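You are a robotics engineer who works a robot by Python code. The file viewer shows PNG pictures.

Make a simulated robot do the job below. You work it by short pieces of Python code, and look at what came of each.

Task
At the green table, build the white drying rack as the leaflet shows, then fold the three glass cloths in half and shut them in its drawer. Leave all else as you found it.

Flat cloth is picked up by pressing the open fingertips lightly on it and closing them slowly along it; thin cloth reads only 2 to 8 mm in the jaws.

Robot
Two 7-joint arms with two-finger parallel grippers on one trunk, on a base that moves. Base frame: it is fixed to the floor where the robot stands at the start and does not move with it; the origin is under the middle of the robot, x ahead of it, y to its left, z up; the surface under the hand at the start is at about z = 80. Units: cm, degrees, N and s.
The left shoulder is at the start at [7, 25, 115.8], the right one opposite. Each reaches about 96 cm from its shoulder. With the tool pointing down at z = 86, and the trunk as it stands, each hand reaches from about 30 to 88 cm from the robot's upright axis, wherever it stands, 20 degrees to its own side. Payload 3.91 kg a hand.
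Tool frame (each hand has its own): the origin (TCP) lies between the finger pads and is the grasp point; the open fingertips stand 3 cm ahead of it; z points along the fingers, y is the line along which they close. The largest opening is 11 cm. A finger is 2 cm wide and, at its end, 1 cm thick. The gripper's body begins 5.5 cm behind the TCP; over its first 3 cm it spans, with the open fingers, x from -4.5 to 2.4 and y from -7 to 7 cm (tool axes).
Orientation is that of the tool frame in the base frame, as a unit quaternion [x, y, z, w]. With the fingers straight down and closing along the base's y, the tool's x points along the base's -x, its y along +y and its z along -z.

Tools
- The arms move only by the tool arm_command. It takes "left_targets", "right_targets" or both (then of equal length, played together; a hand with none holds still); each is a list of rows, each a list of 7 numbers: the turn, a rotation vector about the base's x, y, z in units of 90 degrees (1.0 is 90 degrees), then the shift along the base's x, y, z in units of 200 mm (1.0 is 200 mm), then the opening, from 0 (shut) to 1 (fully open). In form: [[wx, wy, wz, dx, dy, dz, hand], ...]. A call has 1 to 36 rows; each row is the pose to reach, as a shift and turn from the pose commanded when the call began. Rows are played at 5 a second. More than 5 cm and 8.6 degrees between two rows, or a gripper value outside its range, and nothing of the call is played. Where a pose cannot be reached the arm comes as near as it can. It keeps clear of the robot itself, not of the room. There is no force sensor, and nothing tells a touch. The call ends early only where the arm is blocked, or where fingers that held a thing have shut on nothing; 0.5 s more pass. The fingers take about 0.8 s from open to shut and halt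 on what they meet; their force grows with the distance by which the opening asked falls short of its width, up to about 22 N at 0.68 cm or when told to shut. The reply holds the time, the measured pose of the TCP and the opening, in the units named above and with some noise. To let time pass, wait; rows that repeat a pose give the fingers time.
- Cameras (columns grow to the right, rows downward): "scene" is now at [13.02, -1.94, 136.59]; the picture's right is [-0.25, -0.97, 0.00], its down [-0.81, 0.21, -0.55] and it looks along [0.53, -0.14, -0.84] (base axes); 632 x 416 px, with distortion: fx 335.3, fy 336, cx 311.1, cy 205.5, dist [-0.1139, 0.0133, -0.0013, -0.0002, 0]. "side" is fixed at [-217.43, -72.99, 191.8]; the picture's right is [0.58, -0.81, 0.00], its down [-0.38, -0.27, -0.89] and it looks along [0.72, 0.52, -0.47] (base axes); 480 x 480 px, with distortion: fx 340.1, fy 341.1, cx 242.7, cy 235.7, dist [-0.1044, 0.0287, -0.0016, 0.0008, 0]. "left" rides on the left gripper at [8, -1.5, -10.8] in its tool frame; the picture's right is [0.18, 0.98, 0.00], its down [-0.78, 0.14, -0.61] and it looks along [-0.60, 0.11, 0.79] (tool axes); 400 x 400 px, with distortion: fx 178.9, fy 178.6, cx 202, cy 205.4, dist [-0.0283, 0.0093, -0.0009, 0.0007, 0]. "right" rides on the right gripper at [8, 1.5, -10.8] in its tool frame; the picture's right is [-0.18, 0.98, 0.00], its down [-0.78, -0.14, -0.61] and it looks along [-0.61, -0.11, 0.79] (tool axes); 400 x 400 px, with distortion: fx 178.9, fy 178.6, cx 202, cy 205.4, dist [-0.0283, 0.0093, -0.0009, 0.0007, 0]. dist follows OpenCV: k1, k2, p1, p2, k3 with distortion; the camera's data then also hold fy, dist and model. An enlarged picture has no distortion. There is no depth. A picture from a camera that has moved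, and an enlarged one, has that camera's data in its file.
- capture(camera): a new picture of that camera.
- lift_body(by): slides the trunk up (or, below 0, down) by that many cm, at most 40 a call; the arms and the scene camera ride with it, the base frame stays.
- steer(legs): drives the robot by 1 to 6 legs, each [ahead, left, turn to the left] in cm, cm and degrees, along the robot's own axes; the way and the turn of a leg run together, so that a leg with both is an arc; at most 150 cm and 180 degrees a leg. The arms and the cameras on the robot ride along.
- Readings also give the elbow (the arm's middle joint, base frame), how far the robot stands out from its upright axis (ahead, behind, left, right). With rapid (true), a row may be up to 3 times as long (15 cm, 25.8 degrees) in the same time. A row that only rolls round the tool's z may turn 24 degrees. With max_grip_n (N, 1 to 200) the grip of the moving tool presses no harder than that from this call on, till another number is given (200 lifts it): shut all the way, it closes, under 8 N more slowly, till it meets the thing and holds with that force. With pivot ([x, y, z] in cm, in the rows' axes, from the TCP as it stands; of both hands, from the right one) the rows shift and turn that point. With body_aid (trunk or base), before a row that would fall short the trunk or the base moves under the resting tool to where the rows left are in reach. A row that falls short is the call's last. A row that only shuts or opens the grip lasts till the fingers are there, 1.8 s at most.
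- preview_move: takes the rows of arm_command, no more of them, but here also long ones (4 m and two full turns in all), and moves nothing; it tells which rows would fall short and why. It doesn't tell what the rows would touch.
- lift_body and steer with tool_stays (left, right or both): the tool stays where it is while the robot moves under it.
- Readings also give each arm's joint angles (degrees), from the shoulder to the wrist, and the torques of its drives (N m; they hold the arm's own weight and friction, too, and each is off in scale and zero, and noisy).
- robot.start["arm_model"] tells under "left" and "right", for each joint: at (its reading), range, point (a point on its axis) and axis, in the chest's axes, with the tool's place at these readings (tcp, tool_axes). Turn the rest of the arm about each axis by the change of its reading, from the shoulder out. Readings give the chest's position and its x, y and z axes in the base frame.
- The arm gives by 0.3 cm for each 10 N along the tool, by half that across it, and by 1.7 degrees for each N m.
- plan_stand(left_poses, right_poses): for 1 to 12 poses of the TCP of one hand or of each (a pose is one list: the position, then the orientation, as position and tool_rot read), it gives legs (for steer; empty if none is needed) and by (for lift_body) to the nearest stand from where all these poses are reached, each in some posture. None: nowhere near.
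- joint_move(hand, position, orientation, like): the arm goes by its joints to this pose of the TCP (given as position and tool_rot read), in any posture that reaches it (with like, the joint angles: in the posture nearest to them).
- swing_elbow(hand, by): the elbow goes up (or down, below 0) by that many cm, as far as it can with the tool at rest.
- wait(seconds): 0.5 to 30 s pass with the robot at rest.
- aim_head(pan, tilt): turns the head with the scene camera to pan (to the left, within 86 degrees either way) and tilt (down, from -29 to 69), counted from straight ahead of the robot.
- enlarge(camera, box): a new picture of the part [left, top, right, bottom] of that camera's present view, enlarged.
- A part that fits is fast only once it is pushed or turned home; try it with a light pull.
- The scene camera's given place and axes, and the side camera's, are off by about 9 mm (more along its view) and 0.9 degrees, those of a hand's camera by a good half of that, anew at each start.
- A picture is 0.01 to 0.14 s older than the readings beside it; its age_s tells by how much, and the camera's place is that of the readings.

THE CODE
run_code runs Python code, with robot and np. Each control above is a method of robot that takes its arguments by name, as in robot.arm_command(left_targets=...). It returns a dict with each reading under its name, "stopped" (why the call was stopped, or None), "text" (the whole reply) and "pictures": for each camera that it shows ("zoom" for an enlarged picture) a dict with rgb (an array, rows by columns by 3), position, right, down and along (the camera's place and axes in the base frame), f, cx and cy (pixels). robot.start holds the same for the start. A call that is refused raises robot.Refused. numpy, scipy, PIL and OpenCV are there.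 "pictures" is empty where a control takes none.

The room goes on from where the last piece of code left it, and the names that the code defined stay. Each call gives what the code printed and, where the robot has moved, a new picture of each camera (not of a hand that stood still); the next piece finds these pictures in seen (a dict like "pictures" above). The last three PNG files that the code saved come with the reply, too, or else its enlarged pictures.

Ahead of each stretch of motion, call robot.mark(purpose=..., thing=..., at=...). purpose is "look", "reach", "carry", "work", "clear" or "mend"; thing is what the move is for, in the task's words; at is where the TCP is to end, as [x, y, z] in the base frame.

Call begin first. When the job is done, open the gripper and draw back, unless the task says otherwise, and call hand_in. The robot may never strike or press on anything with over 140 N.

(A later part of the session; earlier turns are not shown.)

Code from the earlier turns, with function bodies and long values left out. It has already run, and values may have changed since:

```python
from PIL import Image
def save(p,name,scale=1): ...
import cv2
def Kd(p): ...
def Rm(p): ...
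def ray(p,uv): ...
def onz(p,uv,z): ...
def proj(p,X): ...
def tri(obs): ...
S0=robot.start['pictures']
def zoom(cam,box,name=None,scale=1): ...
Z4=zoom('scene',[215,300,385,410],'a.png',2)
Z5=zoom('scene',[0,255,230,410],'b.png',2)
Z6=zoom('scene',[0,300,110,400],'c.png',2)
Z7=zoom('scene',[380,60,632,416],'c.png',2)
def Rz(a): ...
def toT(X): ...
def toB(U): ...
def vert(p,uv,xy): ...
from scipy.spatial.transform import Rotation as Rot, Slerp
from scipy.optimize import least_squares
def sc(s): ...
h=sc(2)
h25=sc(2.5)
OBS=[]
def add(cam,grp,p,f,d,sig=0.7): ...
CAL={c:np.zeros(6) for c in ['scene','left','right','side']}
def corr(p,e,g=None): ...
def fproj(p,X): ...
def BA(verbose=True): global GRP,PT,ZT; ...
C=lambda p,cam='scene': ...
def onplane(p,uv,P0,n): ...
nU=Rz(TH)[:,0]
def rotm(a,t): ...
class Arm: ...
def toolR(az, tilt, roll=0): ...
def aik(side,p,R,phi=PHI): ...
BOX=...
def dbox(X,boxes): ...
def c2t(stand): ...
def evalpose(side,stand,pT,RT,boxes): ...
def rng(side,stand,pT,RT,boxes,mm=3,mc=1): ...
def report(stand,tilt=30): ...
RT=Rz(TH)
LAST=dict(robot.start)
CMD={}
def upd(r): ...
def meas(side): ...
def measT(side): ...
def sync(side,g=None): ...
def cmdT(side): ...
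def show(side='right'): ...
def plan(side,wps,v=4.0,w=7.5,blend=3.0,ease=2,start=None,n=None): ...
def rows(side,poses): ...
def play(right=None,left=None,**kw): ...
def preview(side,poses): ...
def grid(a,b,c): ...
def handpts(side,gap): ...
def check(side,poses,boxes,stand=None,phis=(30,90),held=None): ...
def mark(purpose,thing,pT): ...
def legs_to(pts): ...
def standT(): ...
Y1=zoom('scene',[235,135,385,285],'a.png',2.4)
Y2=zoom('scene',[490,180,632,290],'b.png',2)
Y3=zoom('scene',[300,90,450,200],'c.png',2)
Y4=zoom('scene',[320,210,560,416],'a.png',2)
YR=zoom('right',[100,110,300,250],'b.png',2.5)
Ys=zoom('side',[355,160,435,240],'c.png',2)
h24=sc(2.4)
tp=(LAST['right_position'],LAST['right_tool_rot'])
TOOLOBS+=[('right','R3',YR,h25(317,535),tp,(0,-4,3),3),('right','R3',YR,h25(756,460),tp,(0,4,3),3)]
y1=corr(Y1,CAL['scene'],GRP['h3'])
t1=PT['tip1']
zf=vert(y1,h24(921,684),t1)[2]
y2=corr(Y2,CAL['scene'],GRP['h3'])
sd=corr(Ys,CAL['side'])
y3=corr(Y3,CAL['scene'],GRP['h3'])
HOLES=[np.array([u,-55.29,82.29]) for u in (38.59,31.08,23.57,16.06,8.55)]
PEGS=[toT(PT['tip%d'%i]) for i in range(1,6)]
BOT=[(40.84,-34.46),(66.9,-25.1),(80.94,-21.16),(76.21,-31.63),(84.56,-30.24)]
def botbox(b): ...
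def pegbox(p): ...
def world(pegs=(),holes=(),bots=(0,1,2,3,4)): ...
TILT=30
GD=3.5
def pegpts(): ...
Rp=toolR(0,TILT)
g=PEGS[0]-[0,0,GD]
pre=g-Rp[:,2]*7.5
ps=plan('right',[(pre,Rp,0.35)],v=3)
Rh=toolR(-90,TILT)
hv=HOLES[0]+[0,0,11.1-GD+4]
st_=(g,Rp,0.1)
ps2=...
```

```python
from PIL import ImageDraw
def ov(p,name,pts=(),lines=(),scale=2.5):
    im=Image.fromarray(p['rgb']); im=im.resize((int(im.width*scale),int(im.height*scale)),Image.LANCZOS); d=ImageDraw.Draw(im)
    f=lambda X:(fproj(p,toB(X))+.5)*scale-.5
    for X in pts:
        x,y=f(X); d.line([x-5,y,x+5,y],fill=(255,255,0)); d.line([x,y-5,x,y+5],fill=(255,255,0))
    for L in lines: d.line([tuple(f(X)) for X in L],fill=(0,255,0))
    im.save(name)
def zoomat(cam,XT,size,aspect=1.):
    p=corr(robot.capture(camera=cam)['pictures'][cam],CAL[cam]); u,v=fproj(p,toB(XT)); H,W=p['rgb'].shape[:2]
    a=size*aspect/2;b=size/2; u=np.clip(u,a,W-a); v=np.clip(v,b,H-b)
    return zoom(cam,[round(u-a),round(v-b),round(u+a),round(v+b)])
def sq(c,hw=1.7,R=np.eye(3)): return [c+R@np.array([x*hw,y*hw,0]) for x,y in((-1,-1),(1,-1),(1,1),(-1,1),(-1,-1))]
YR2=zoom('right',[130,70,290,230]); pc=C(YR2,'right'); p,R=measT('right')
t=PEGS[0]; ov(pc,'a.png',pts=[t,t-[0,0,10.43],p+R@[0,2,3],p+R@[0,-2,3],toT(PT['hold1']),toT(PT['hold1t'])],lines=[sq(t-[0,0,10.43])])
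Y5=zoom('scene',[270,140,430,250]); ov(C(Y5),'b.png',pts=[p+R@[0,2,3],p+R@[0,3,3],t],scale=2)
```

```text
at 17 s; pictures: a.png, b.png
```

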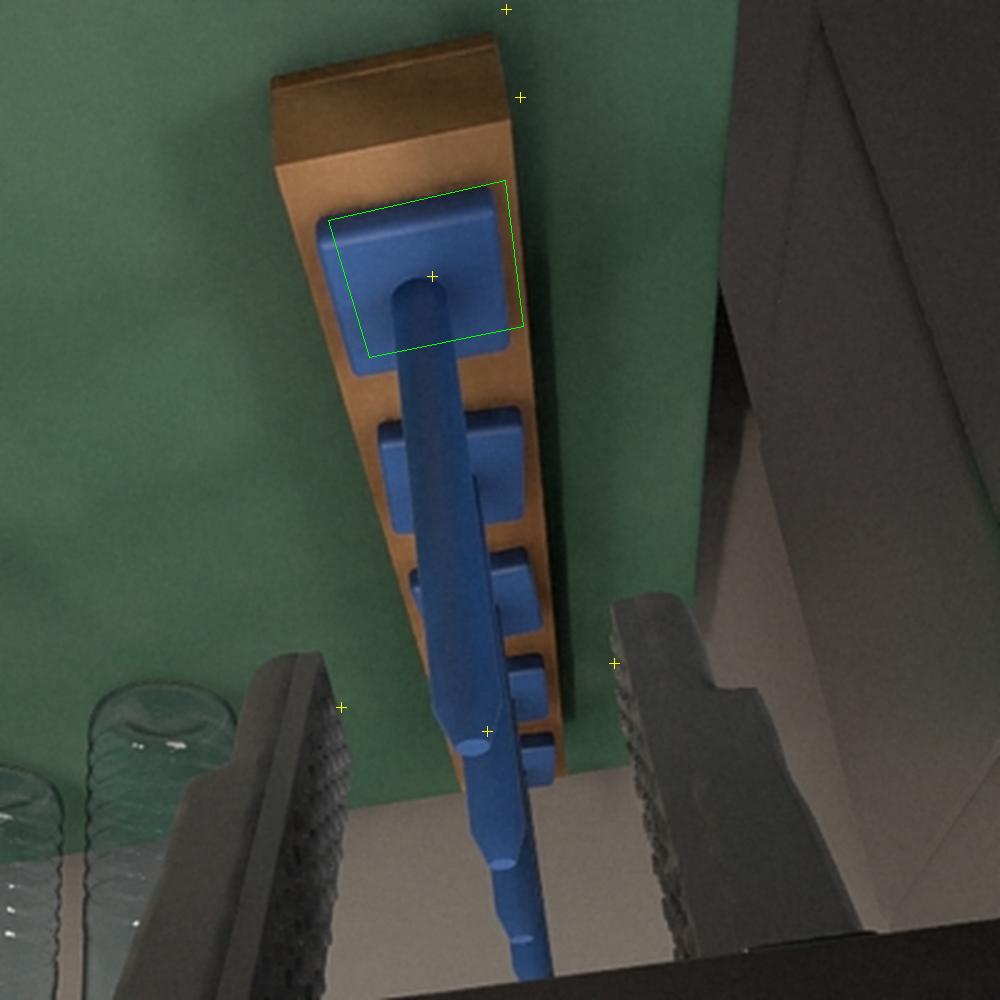

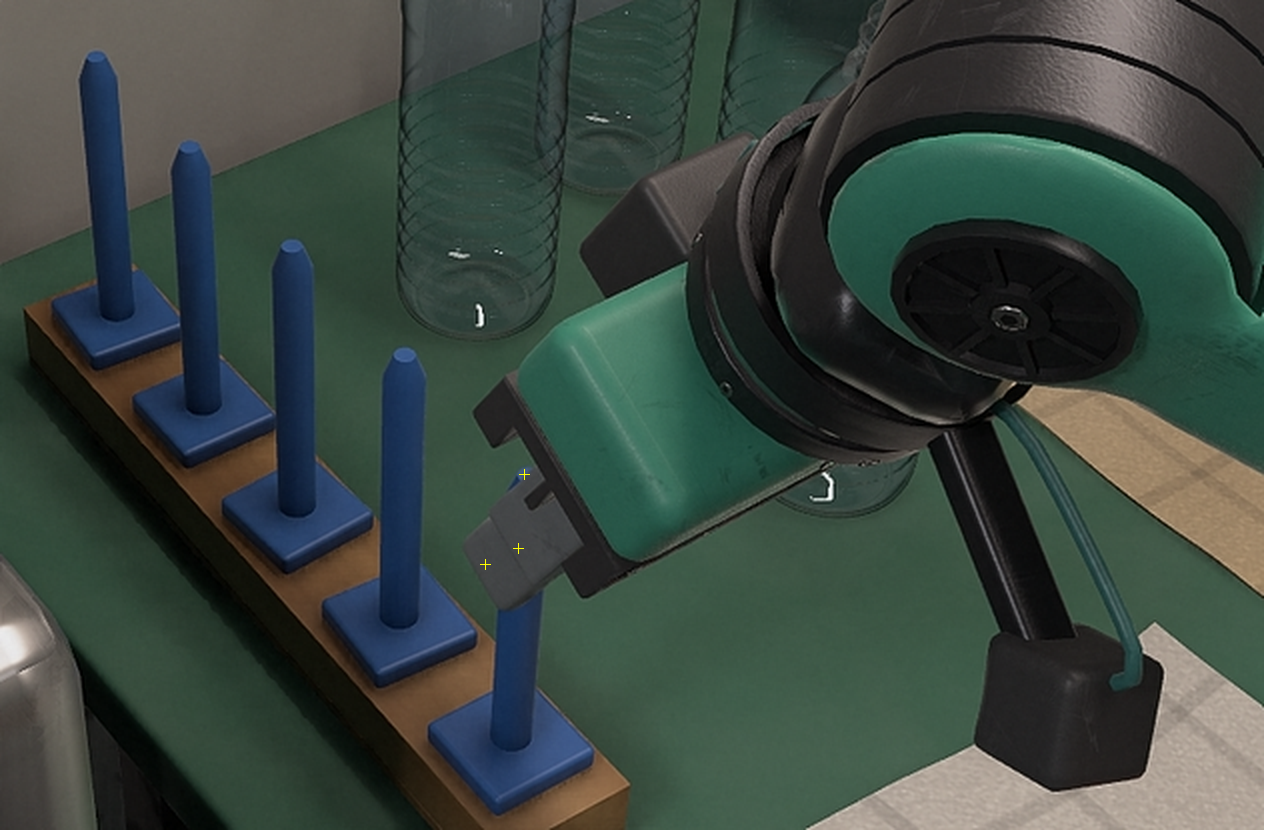

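```python
def toolfrom(p,side='right'):
    "told tool pose (table axes) from a hand camera picture"
    p0=S0[side]; R0=Rot.from_quat(robot.start[side+'_tool_rot']).as_matrix()
    loc=np.array([8,1.5 if side=='right' else -1.5,-10.8]); return p0,R0
def camloc(side):
    R0=Rot.from_quat(robot.start[side+'_tool_rot']).as_matrix(); p0=S0[side]
    return R0.T@(p0['position']-np.array(robot.start[side+'_position'])),R0.T@Rm(p0)
CL={s_:camloc(s_) for s_ in('left','right')}; print(CL['right'])
def toolfrom(p,side='right'):
    t,Rl=CL[side]; R=Rot.from_matrix(Rm(p)@Rl.T).as_matrix(); return toT(p['position']-R@t),RT.T@R
print(toolfrom(YR2)[0],measT('right')[0],cmdT('right')[0])
Ys2=zoom('side',[335,160,405,215],'a.png',2)
p,R=toolfrom(YR2); y5=C(Y5)
for yy in (2,3):
    print([R.T@(toT(onplane(y5,h(*uv),toB(p+R@[0,yy,0]),RT@R[:,1]))-p) for uv in [(581,250),(637,183),(605,297),(720,160)]])
print('cam',[R.T@(toT(onplane(y5,h(*uv),toB(p+R@[0,3.2,0]),RT@R[:,1]))-p) for uv in [(976,742),(1050,789),(990,640),(1070,680)]])
print('housing',[R.T@(toT(onplane(y5,h(*uv),toB(p+R@[0,7,0]),RT@R[:,1]))-p) for uv in [(473,412),(585,597),(560,325),(670,490)]])
o,v=ray(pc,h25(473,747)); print('tip',toT(vert(pc,h25(473,747),toB(t))),toT(onz(pc,h25(473,747),93.05)),'flange',toT(onz(pc,h25(420,297),82.64)))
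```

```text
(array([  7.97,   1.41, -10.7 ]), array([[-0.18, -0.78, -0.61],
       [ 0.98, -0.14, -0.11],
       [-0.  , -0.62,  0.79]]))
[57.75 -7.59 96.12] [57.8  -7.56 96.15] [57.96 -7.65 96.02]
[array([-4.  ,  2.  , -6.43]), array([-4.06,  2.  , -9.54]), array([-2.89,  2.  , -6.28]), array([ -3.1 ,   2.  , -12.33])]
[array([-3.63,  3.  , -8.02]), array([ -3.68,   3.  , -11.02]), array([-2.55,  3.  , -7.87]), array([ -2.76,   3.  , -13.71])]
cam [array([  8.79,   3.2 , -11.21]), array([ 10.11,   3.2 , -12.44]), array([  7.27,   3.2 , -13.28]), array([  8.52,   3.2 , -14.66])]
housing [array([-1.58,  7.  , -7.86]), array([ 2.72,  7.  , -7.96]), array([ -1.48,   7.  , -12.44]), array([  2.16,   7.  , -12.77])]
tip [61.68 -7.93 93.29] [62.14 -7.97 93.05] flange [62.1  -7.98 82.64]
at 17 s; pictures: a.png
```

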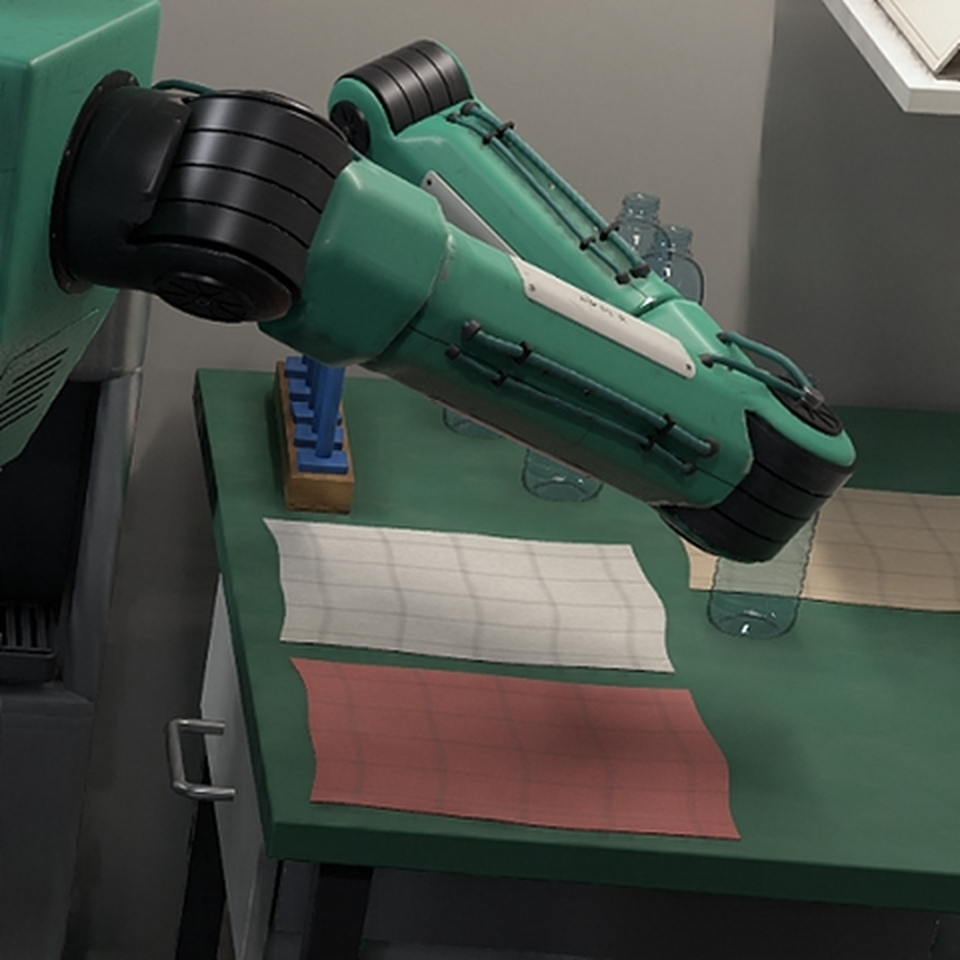

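```python
def resync(side='right'):
    g=CMD[side][2]; sync(side,g)
resync()
g=np.array([62.05,-7.92,93.05-GD]); Rp=toolR(-1,TILT)
ps=plan('right',[(g,Rp,0.33)],v=2.2)
ps+=[(g,Rp,0.0)]
mark('reach','first peg',g); play(right=ps); show()
G1=zoom('right',[120,20,300,200]); ov(C(G1,'right'),'a.png')
mark('carry','first peg',HOLES[0]+[0,0,11.1-GD])
ps=plan('right',[(g+[0,0,4.2],None,None)],v=1.5); play(right=ps); show()
G2=zoom('right',[120,20,300,200]); ov(C(G2,'right'),'b.png')
G3=zoom('scene',[290,190,380,260]); ov(C(G3),'c.png',scale=2)
```

```text
right t 19.2 p [62.1  -7.89 89.5 ] err [ 0.05  0.03 -0.05] rot err [-0.38 -0.03  0.27] gap 1.11 elbow [ 22.26 -26.15  95.18] q [ 48.  39. -53. 113.  46. -84.  33.] tau [14.91, 4.83, 5.82, 4.77, -0.43, 0.33, -0.15] chest z 115.79 stopped None
right t 20.5 p [62.11 -7.97 93.68] err [ 0.06 -0.05 -0.07] rot err [-0.38 -0.03  0.27] gap 1.11 elbow [ 23.59 -26.61  96.8 ] q [ 52.  38. -51. 114.  49. -88.  34.] tau [15.99, 4.3, 5.99, 3.71, -0.25, 0.24, -0.08] chest z 115.79 stopped None
at 21 s; pictures: scene, right, side, a.png, b.png, c.png
```

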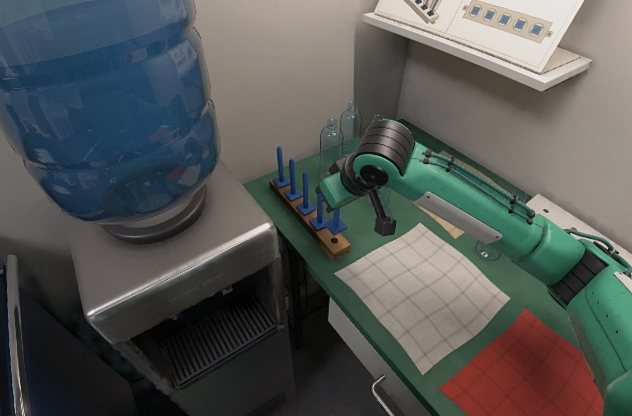

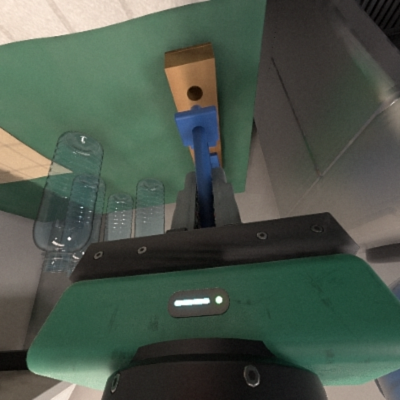

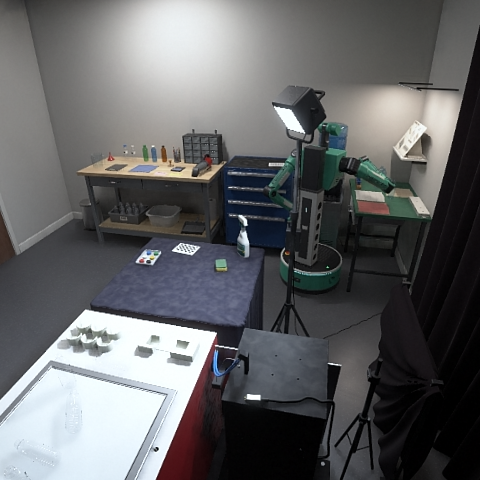

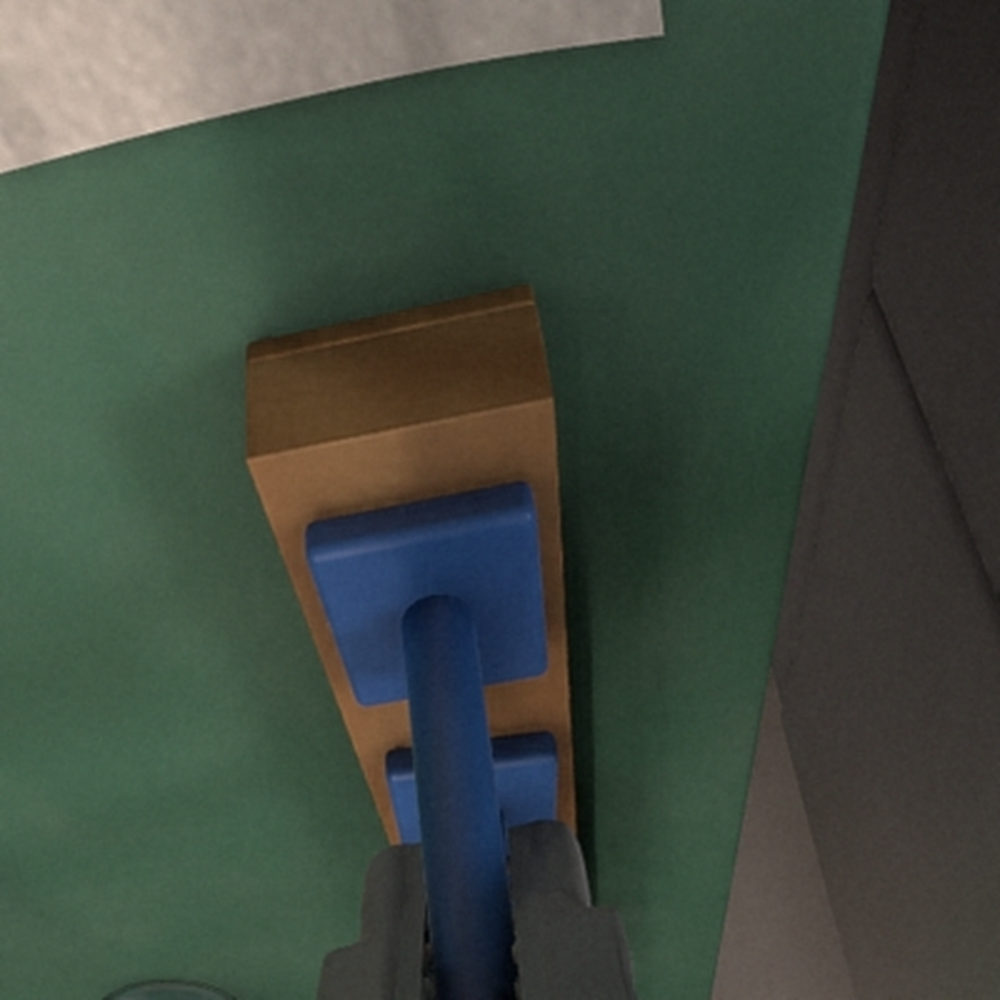

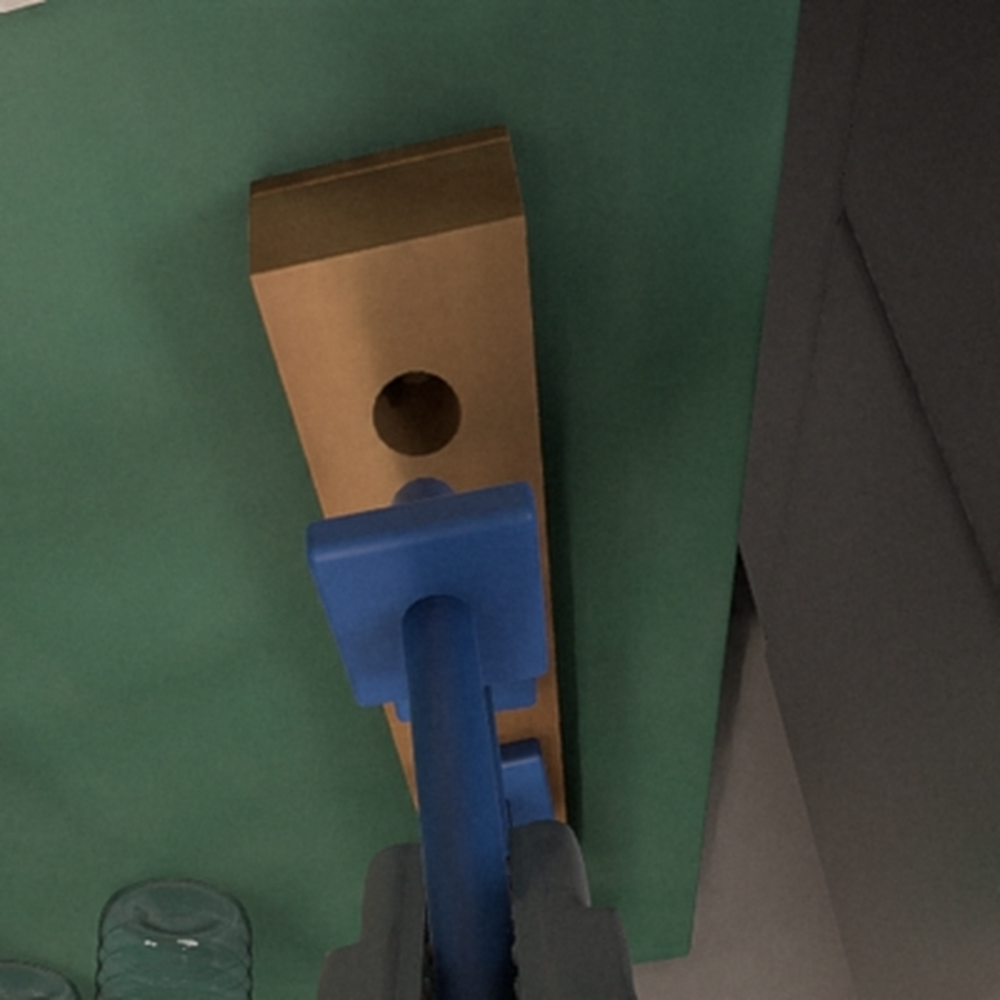

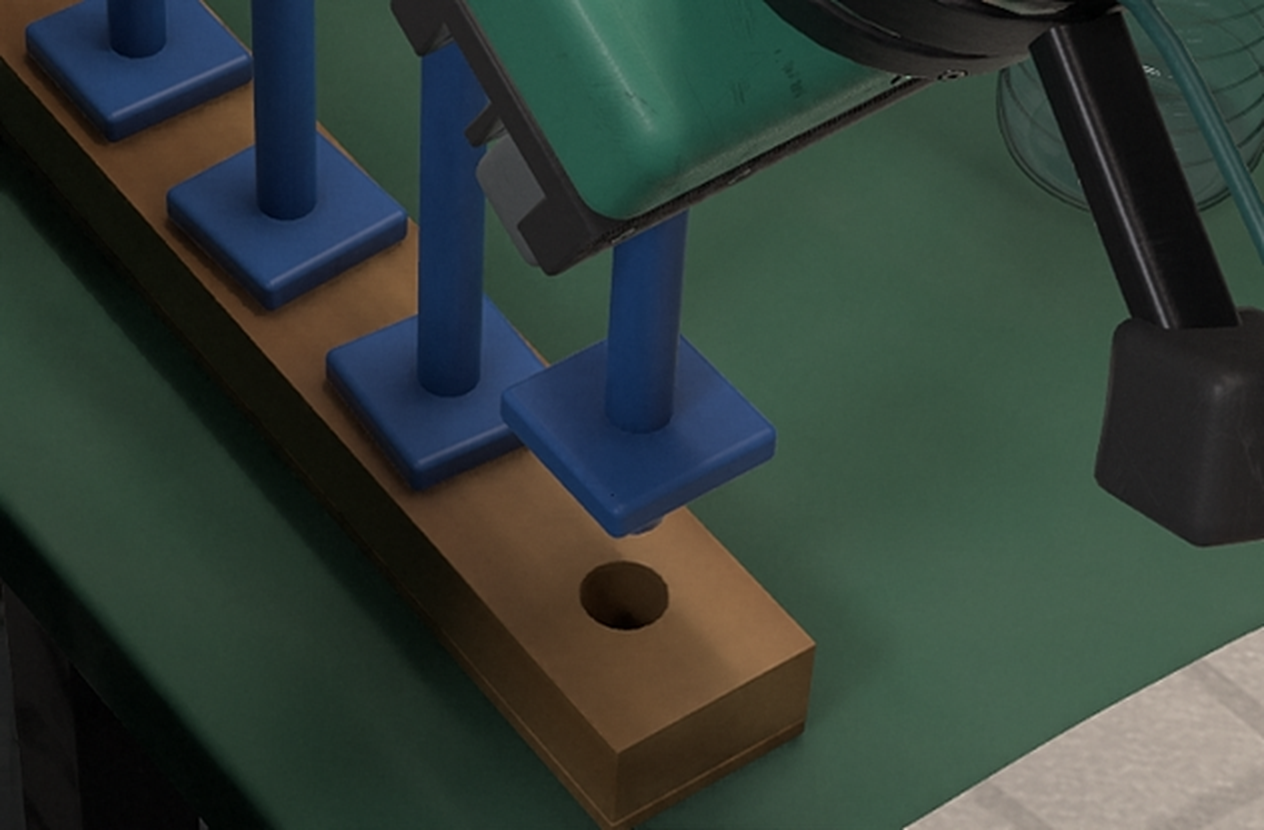

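```python
SEAT=82.29+(89.5-81.97)
Rh=toolR(-90,TILT); hv=np.array([HOLES[0][0],HOLES[0][1],SEAT+3.7])
ps=plan('right',[([46,-19,95.5],toolR(-28,TILT),None),([31,-33,96],toolR(-62,TILT),None),([31.5,-46,96],toolR(-84,TILT),None),(hv,Rh,None,3)],v=4.2)
check('right',ps,world(pegs=range(1,5)),phis=(45,80),held=pegpts()); print(preview('right',ps))
check('right',ps[3:],world(pegs=range(1,5)),phis=(45,80),held=pegpts())
```

```text
19 rows {'fing': (1.5, 'b1', 8), 'body': (2.4, 'b1', 12), 'cam': (0.3, 'b1', 15), 'wrist': (4.4, 'shelf', 18), 'held': (1.5, 'rack', 18), 'arm': (2.4, 45, 7), 'lim': (10, 7)}
every row is in reach
16 rows {'fing': (1.5, 'b1', 5), 'body': (2.4, 'b1', 9), 'cam': (0.3, 'b1', 12), 'wrist': (4.4, 'shelf', 15), 'held': (1.5, 'rack', 15), 'arm': (2.4, 45, 4), 'lim': (10, 4)}
at 21 s; pictures: scene, side
```

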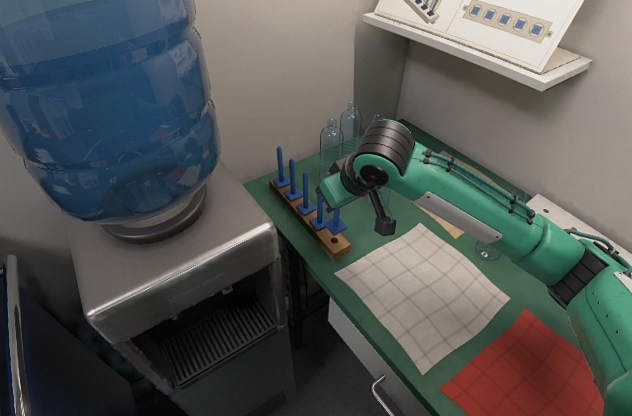

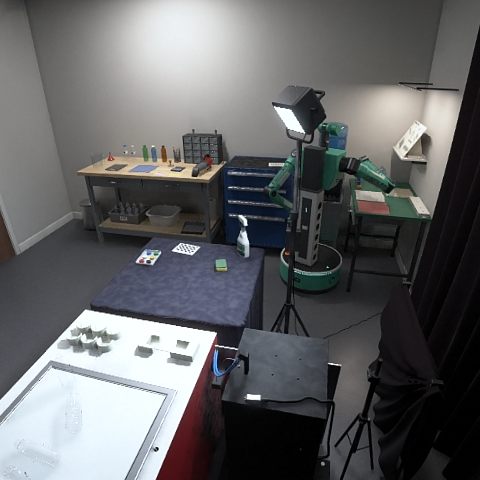

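```python
ps=plan('right',[([44,-18,95.5],toolR(-28,TILT),None),([28,-32,96],toolR(-62,TILT),None),([29,-52,96.5],toolR(-86,TILT),None),(hv+[-1.5,0,1.5],Rh,None,3),(hv,Rh,None,2)],v=4.2)
check('right',ps[3:],world(pegs=range(1,5)),phis=(45,80),held=pegpts()); print(preview('right',ps))
mark('carry','first peg',hv); play(right=ps); show()
r=upd(robot.aim_head(pan=-25,tilt=44)); show()
def look3(i,tag=''):
    Hh=HOLES[i]; V={}
    V['right']=zoom('right',[150,60,250,190]); V['scene']=zoomat('scene',Hh+[0,0,3],69,1.52); V['side']=zoomat('side',Hh+[0,0,3],40)
    return V
V=look3(0)
for k,n in zip(V,'abc'): ov(C(V[k],k),n+'.png',pts=[HOLES[0]],scale=2)
```

```text
18 rows {'fing': (4.0, 'b1', 5), 'body': (4.2, 'b1', 10), 'cam': (3.7, 'b1', 17), 'wrist': (4.4, 'shelf', 17), 'held': (1.5, 'rack', 17), 'arm': (2.0, 45, 4), 'lim': (6, 4)}
every row is in reach
right t 25.6 p [ 38.67 -55.31  93.47] err [ 0.08 -0.02 -0.05] rot err [0.11 0.23 0.39] gap 1.11 elbow [  4.4  -32.38 105.  ] q [ 39.  69. -31.  86.  44. -89.  69.] tau [12.02, 16.7, 6.67, 3.16, -0.53, 0.07, 0.0] chest z 115.85 stopped None
right t 26.8 p [ 38.67 -55.31  93.47] err [ 0.08 -0.02 -0.05] rot err [0.11 0.23 0.39] gap 1.11 elbow [  4.4  -32.38 105.  ] q [ 39.  69. -31.  86.  44. -89.  69.] tau [11.37, 17.19, 6.51, 2.87, -0.55, 0.07, 0.0] chest z 115.85 stopped None
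at 27 s; pictures: scene, right, side, a.png, b.png, c.png
```

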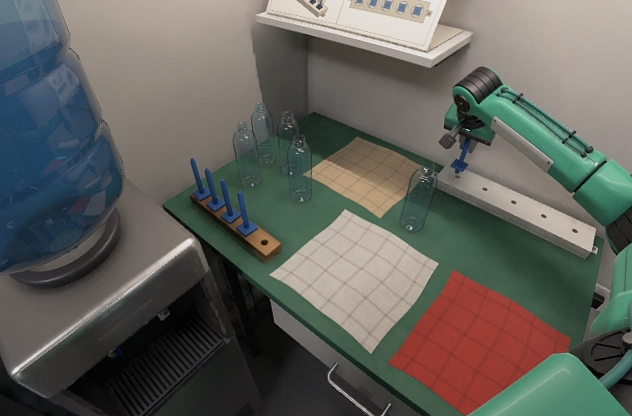

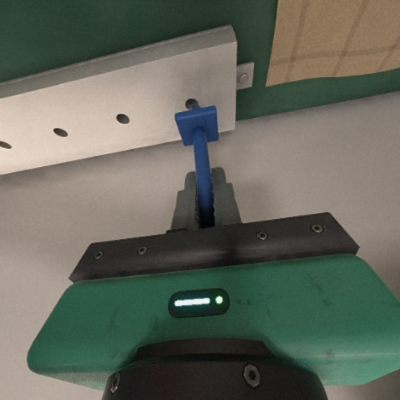

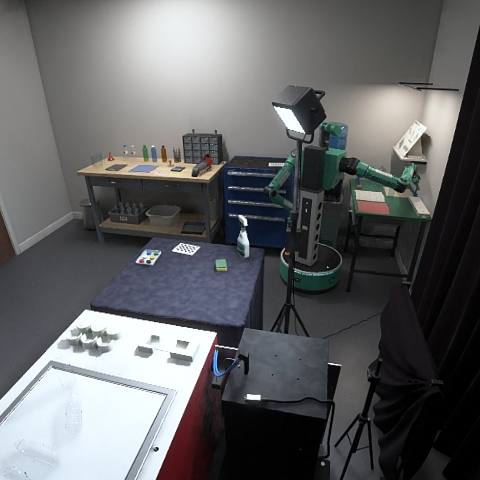

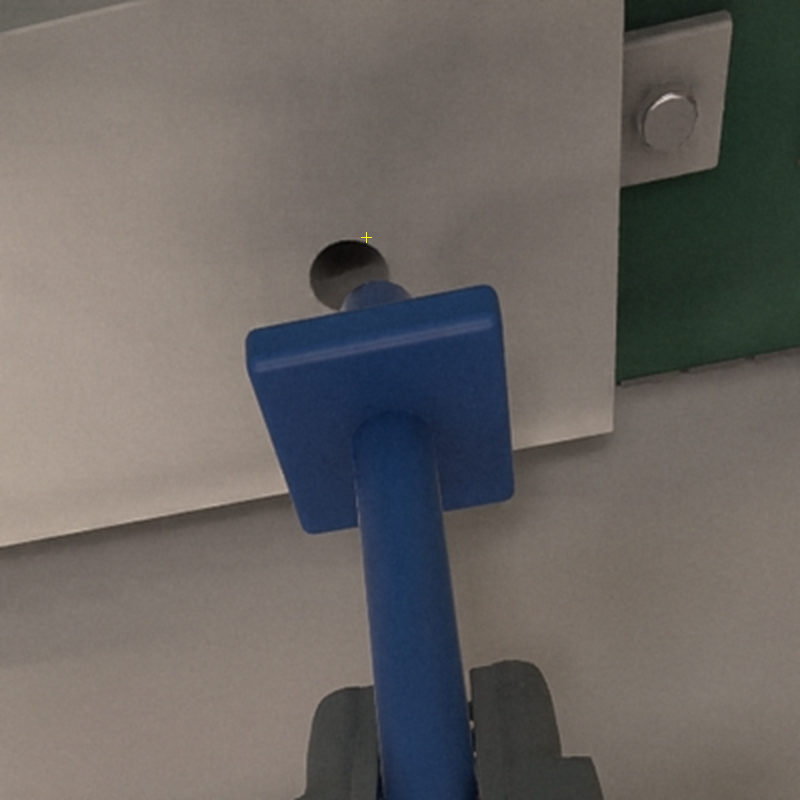

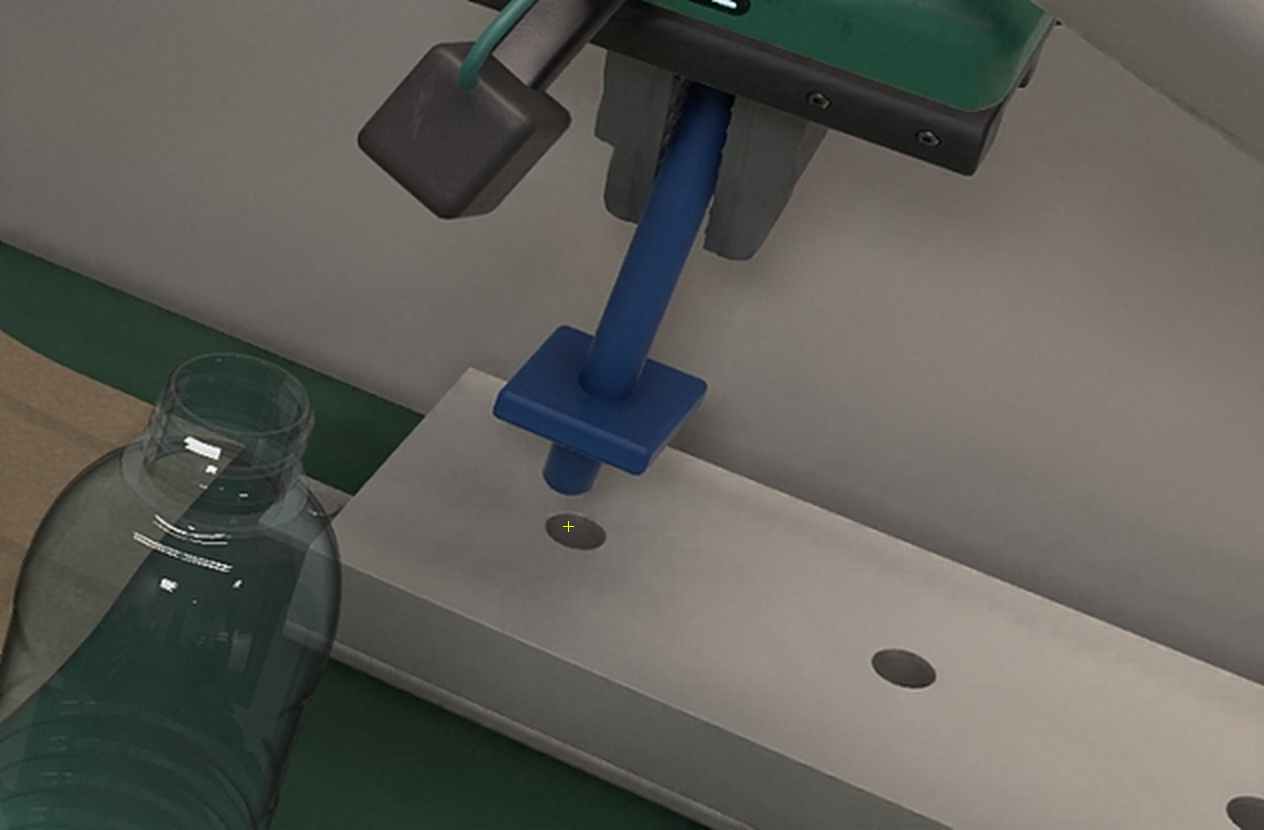

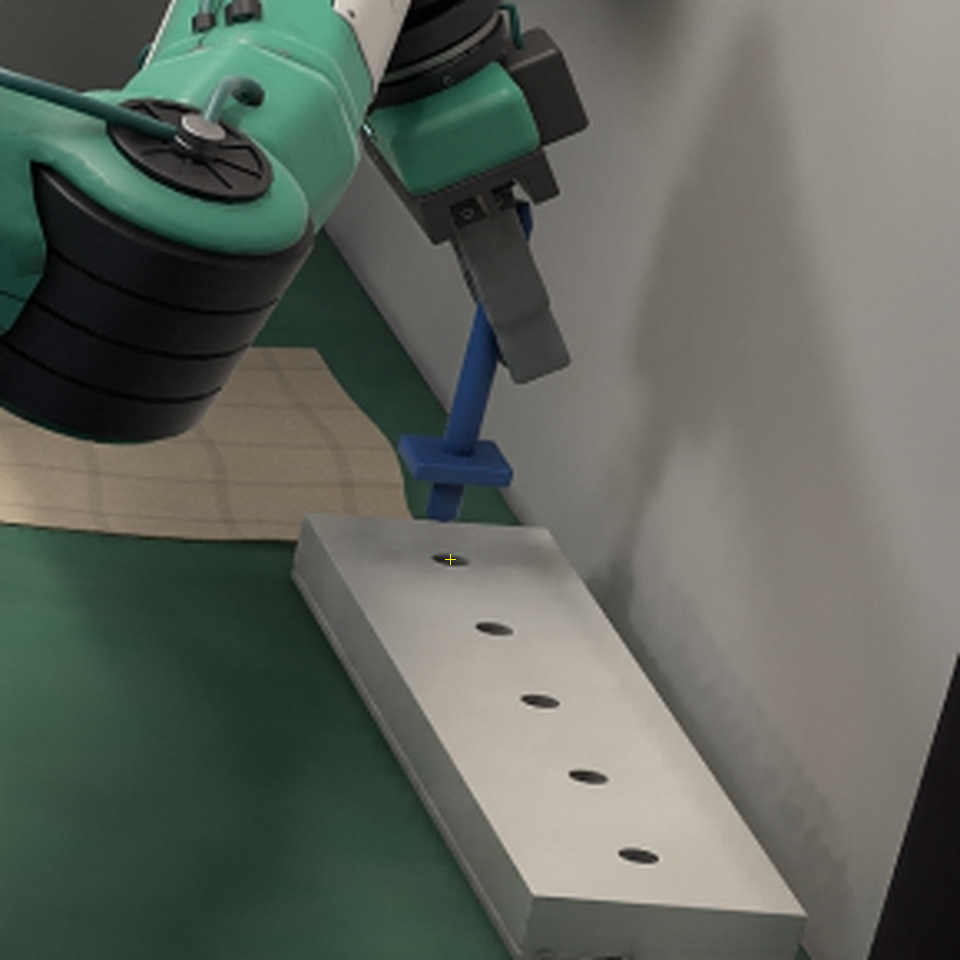

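```python
def sdf_cyl(X,r,z0,z1):
    d=np.stack([np.hypot(X[...,0],X[...,1])-r,np.abs(X[...,2]-(z0+z1)/2)-(z1-z0)/2],-1); return np.minimum(d.max(-1),0)+np.linalg.norm(np.maximum(d,0),axis=-1)
def sdf_peg(X,sh):
    rr,rp,lp,hw,th=sh; b=0.12
    q=np.abs(X-[0,0,th/2])-[hw-b,hw-b,th/2-b]; fl=np.linalg.norm(np.maximum(q,0),axis=-1)+np.minimum(q.max(-1),0)-b
    return np.minimum(np.minimum(sdf_cyl(X,rr,0,10),sdf_cyl(X,rp,-lp,0.1)),fl)
def contour(f,lev,up=3):
    F=cv2.resize(f.astype(np.float32),None,fx=up,fy=up,interpolation=cv2.INTER_LINEAR); cs,_=cv2.findContours((F>lev).astype(np.uint8),cv2.RETR_LIST,cv2.CHAIN_APPROX_NONE)
    cs=[c[:,0] for c in cs if len(c)>25]; P=np.concatenate(cs).astype(float); gy,gx=np.gradient(cv2.GaussianBlur(F,(0,0),2)); ii=P.astype(int)
    n=-np.c_[gx[ii[:,1],ii[:,0]],gy[ii[:,1],ii[:,0]]]; n/=np.linalg.norm(n,axis=1)[:,None]+1e-9
    P=(P+.5*n+.5)/up-.5; ok=(P[:,0]>2)&(P[:,1]>2)&(P[:,0]<f.shape[1]-3)&(P[:,1]<f.shape[0]-3); return P[ok],n[ok]
def raysT(p,UV):
    d=np.c_[(UV[:,0]-p['cx'])/p['f'],(UV[:,1]-p['cy'])/p['f'],np.ones(len(UV))]@Rm(p).T@RT; return toT(p['position']),d/np.linalg.norm(d,axis=1)[:,None]
def blue(p):
    a=cv2.GaussianBlur(p['rgb'].astype(np.float32),(0,0),.6); return a[...,2]-a[...,0]*.5-a[...,1]*.5
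def anchor(p,Hh,R=0.625):
    "shift the camera so that the dark hole's rim fits the nominal hole"
    g=cv2.GaussianBlur(p['rgb'].astype(np.float32).mean(2),(0,0),.6); bl=blue(p); c=fproj(p,toB(Hh)); s=p['f']/np.linalg.norm(toT(p['position'])-Hh)
    yy,xx=np.mgrid[:g.shape[0],:g.shape[1]]; near=np.hypot(xx-c[0],yy-c[1])<1.5*s; nb=cv2.dilate((bl>12).astype(np.uint8),np.ones((7,7)))==0
    bg=np.percentile(g[near&nb],80); dk=np.percentile(g[near&nb],4); P,n=contour(-g,-(bg*.62+dk*.38)); ii=np.round(P).astype(int)
    ok=near[ii[:,1],ii[:,0]]&nb[ii[:,1],ii[:,0]]; P=P[ok]; o,d=raysT(p,P); X=(o+d*((Hh[2]-o[2])/d[:,2])[:,None])[:,:2]
    m=X.mean(0); sol=least_squares(lambda x:np.r_[(np.linalg.norm(X-x[:2],axis=1)-x[2])/.03,(x[2]-R)/.01],[*m,R],loss='cauchy').x
    e=np.r_[Hh[:2]-sol[:2],0]; v=Hh-o; v/=np.linalg.norm(v); e-=v*(e@v); q=dict(p); q['position']=p['position']+RT@e; return q,sol
SH=np.array([0.58,0.56,2.0,1.7,0.6])
def fitpeg(Vc,x0,yaw0=0,free=False,hmax=4.2):
    D=[]
    for k,p in Vc.items():
        bl=blue(p); lev=(np.percentile(bl[bl>15],40)+np.median(bl))/2; P,n=contour(bl,lev); o,d=raysT(p,P)
        t=(np.sum((x0[:2]-o[:2])*d[:,:2],1)/np.sum(d[:,:2]**2,1)); X=o+d*t[:,None]
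        ok=(np.linalg.norm(X[:,:2]-x0[:2],axis=1)<3.2)&(X[:,2]<x0[2]+hmax)&(X[:,2]>x0[2]-4); i=np.where(ok)[0]; i=i[np.linspace(0,len(i)-1,min(len(i),260)).astype(int)]
        D.append((o,d[i],t[i],P[i]))
    ts=np.linspace(-4.5,4.5,181)
    def res(x):
        R=Rot.from_rotvec(np.radians([x[3],x[4],0])).as_matrix()@Rz(np.radians(x[5])); sh=x[6:11] if free else SH
        return [sdf_peg((o+d[:,None]*(t[:,None]+ts)[...,None]-x[:3])@R,sh).min(1) for o,d,t,_ in D]
    x=np.r_[x0,0,0,yaw0,SH if free else []]
    for sg in (.3,.04): x=least_squares(lambda x:np.concatenate(res(x))/sg,x,loss='cauchy',diff_step=None,x_scale=np.r_[.1,.1,.1,1,1,1,[.1]*(len(x)-6)],max_nfev=25).x
    print('fit',x,'median res',[round(float(np.median(np.abs(r))),3) for r in res(x)],[len(r) for r in res(x)]); return x
Vc={}
for k in V: Vc[k],sol=anchor(C(V[k],k),HOLES[0]); print(k,sol)
x=fitpeg(Vc,HOLES[0]+[0,0,3.6],free=True)
def drawpeg(Vc,x,Hh):
    R=Rot.from_rotvec(np.radians([x[3],x[4],0])).as_matrix()@Rz(np.radians(x[5])); an=np.linspace(0,2*np.pi,25); cir=lambda c,r,R=np.eye(3):[c+R@[r*np.cos(a),r*np.sin(a),0] for a in an]
    ims=[]
    for k,p in Vc.items():
        ov(p,'t.png',lines=[sq(x[:3]+R@[0,0,SH[4]],SH[3],R),cir(x[:3]-R[:,2]*SH[2],SH[1],R),cir(Hh,.625),[x[:3]-R[:,2]*SH[2],x[:3]+R[:,2]*6]],scale=1.6); im=Image.open('t.png').copy()
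        c=fproj(p,toB(Hh+[0,0,3]))*1.6; ims.append(im.crop((int(c[0]-220),int(c[1]-300),int(c[0]+220),int(c[1]+300))))
    W=Image.new('RGB',(440*len(ims),600)); [W.paste(im,(440*i,0)) for i,im in enumerate(ims)]; W.save('a.png')
    import os; os.remove('t.png')
SH=x[6:11].copy(); drawpeg(Vc,x,HOLES[0])
for ks in (('right','side'),('scene','side'),('right','scene')): fitpeg({k:Vc[k] for k in ks},x[:3])
```

```text
right [ 38.16 -55.89   0.66]
scene [ 38.41 -55.22   0.68]
side [ 38.63 -55.23   0.8 ]
fit [ 4.01e+01 -5.53e+01  8.62e+01 -3.99e+00  1.41e+00 -6.23e+08  5.59e-01  2.39e-01  2.78e+00  5.99e+00  1.60e-02] median res [0.006, 0.006, 0.007] [260, 260, 260]
fit [ 4.02e+01 -5.53e+01  8.62e+01 -2.93e+00 -3.46e-02  7.82e+10] median res [0.005, 0.007] [260, 260]
fit [ 4.04e+01 -5.54e+01  8.61e+01 -4.58e+00 -3.39e+00 -6.82e+16] median res [0.006, 0.006] [260, 260]
fit [ 40.53 -56.63  86.83 -14.47  -1.61  52.14] median res [0.006, 0.006] [260, 260]
at 27 s; pictures: a.png
```

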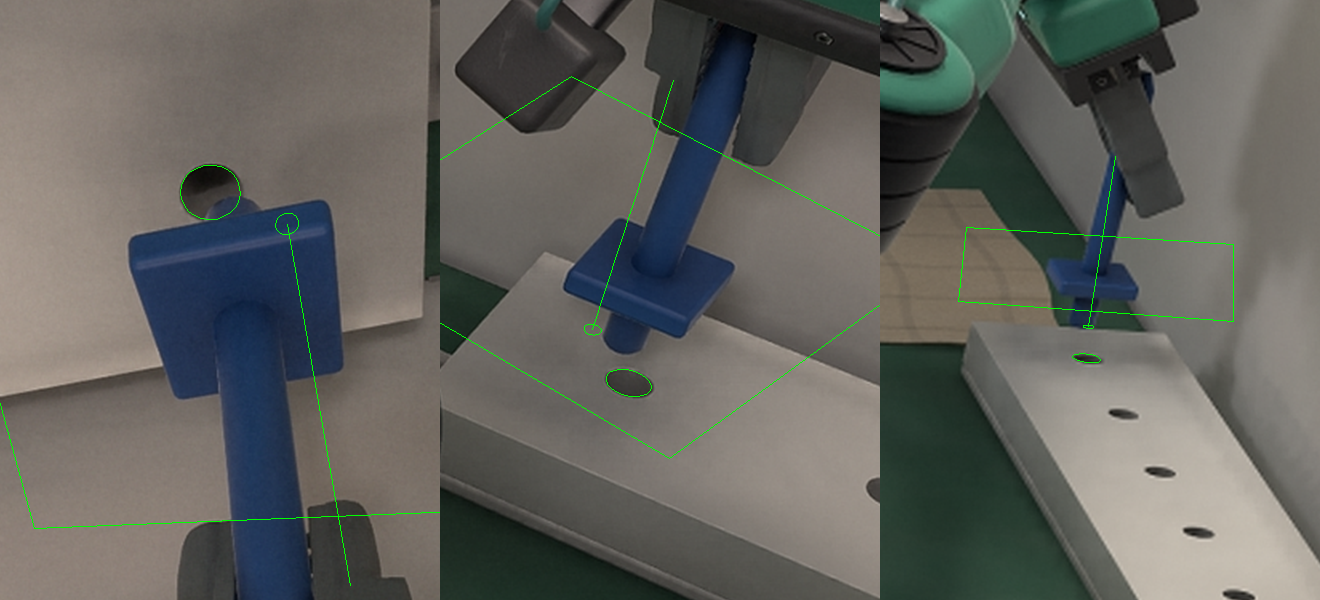

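```python
SH=np.array([0.58,0.56,2.0,1.7,0.6])
def fitpeg(Vc,x0,yaw0=0,free=False,hmax=4.2):
    D=[]
    for k,p in Vc.items():
        bl=blue(p); lev=(np.percentile(bl[bl>15],40)+np.median(bl))/2; P,n=contour(bl,lev); o,d=raysT(p,P)
        t=(np.sum((x0[:2]-o[:2])*d[:,:2],1)/np.sum(d[:,:2]**2,1)); X=o+d*t[:,None]
        ok=(np.linalg.norm(X[:,:2]-x0[:2],axis=1)<3.2)&(X[:,2]<x0[2]+hmax)&(X[:,2]>x0[2]-4); i=np.where(ok)[0]; i=i[np.linspace(0,len(i)-1,min(len(i),260)).astype(int)]
        D.append((o,d[i],t[i],P[i]))
    ts=np.linspace(-4.5,4.5,181)
    def res(x):
        R=Rot.from_rotvec(np.radians([x[3],x[4],0])).as_matrix()@Rz(np.radians(x[5])); sh=x[6:11] if len(x)>6 else SH
        return [sdf_peg((o+d[:,None]*(t[:,None]+ts)[...,None]-x[:3])@R,sh).min(1) for o,d,t,_ in D]
    x=np.r_[x0,0,0,yaw0]
    def run(x,sg):
        sc_=np.r_[.1,.1,.1,1,1,1,[.05]*(len(x)-6)]
        return x+sc_*least_squares(lambda y:np.concatenate(res(x+y*sc_))/sg,np.zeros(len(x)),loss='cauchy',diff_step=None,max_nfev=25,bounds=(-8,8)).x
    for sg in (.3,.08,.04): x=run(x,sg)
    if free: x=run(np.r_[x,SH],.04)
    print('fit',x,'median res',[round(float(np.median(np.abs(r))),3) for r in res(x)],[len(r) for r in res(x)]); return x
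Vc={}
for k in V: Vc[k],sol=anchor(C(V[k],k),HOLES[0],0.66); print(k,sol)
x=fitpeg(Vc,HOLES[0]+[0.3,0,3.7],free=True)
SH=x[6:11].copy(); drawpeg(Vc,x,HOLES[0])
for ks in (('right','side'),('scene','side'),('right','scene')): fitpeg({k:Vc[k] for k in ks},x[:3])
```

```text
right [ 38.16 -55.89   0.66]
scene [ 38.41 -55.22   0.67]
side [ 38.63 -55.23   0.8 ]
fit [ 39.07 -54.76  85.82   0.45  -0.26  -0.53   0.58   0.54   1.94   1.72   0.77] median res [0.013, 0.015, 0.019] [260, 260, 260]
fit [ 39.08 -54.76  85.81   0.46  -0.17  -0.5 ] median res [0.012, 0.018] [260, 260]
fit [ 39.06 -54.76  85.83   0.34  -0.49  -0.23] median res [0.013, 0.019] [260, 260]
fit [ 39.07 -54.77  85.81   0.87  -0.21  -0.58] median res [0.013, 0.015] [260, 260]
at 27 s; pictures: a.png
```

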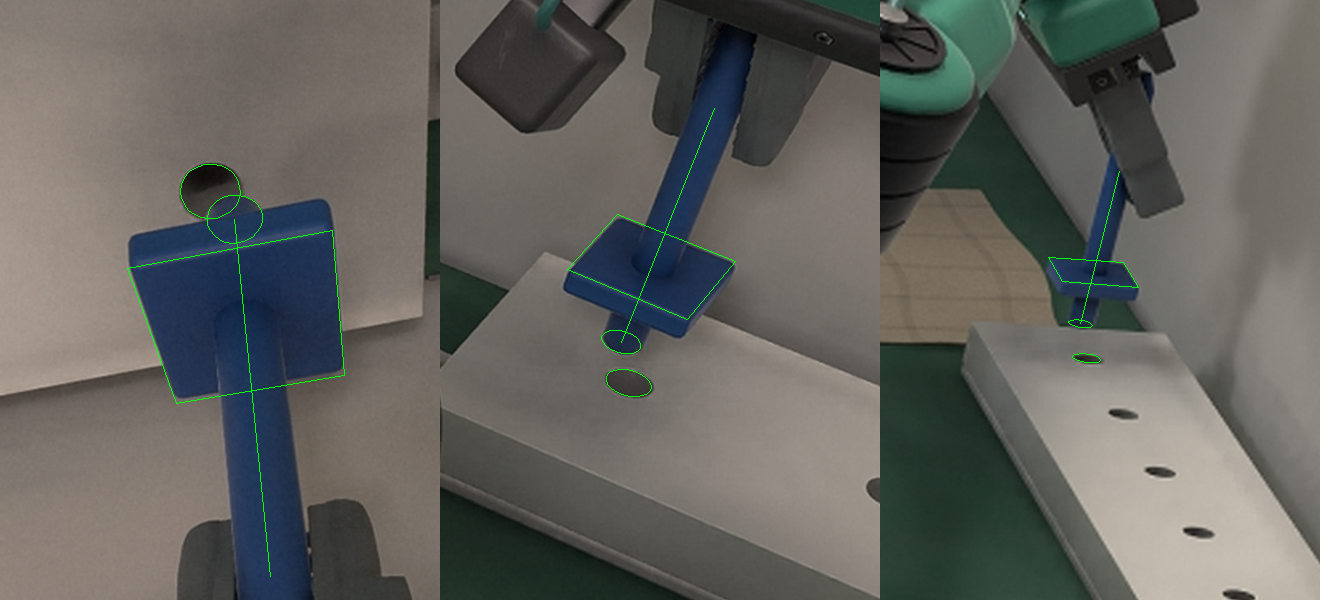

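```python
def pintip(x): 
    R=Rot.from_rotvec(np.radians([x[3],x[4],0])).as_matrix(); return x[:3]-R[:,2]*SH[2]
def measure(i,hgt,yaw0=0,cams=('right','scene','side'),draw=True):
    global V,Vc
    V=look3(i); Vc={}
    for k in cams: Vc[k],sol=anchor(C(V[k],k),HOLES[i],0.66); print(k,sol,end=' ')
    x=fitpeg(Vc,HOLES[i]+[0,0,hgt],yaw0)
    if draw: drawpeg(Vc,x,HOLES[i])
    print('tip offset',pintip(x)-HOLES[i],'flange offset',x[:3]-HOLES[i]); return x
d=pintip(x)-HOLES[0]; print(d)
p,R,g_=cmdT('right')
ps=plan('right',[(p-d+[0,0,0.7],None,None)],v=0.7,ease=1); play(right=ps); show()
x=measure(0,2.64)
```

```text
[0.49 0.54 1.59]
right t 27.6 p [ 38.14 -55.84  92.63] err [ 0.04 -0.01  0.  ] rot err [0.11 0.23 0.39] gap 1.11 elbow [  3.99 -32.33 105.  ] q [ 38.  69. -31.  85.  45. -87.  69.] tau [11.25, 18.11, 6.8, 2.83, -0.59, 0.21, 0.0] chest z 115.85 stopped None
right [ 38.17 -55.88   0.67] scene [ 38.43 -55.25   0.7 ] side [ 38.61 -55.32   0.79] fit [ 38.56 -55.23  85.     0.36  -0.34  -0.43] median res [0.014, 0.02, 0.021] [260, 260, 260]
tip offset [-0.02  0.07  0.77] flange offset [-0.03  0.06  2.71]
at 28 s; pictures: scene, right, side, a.png
```

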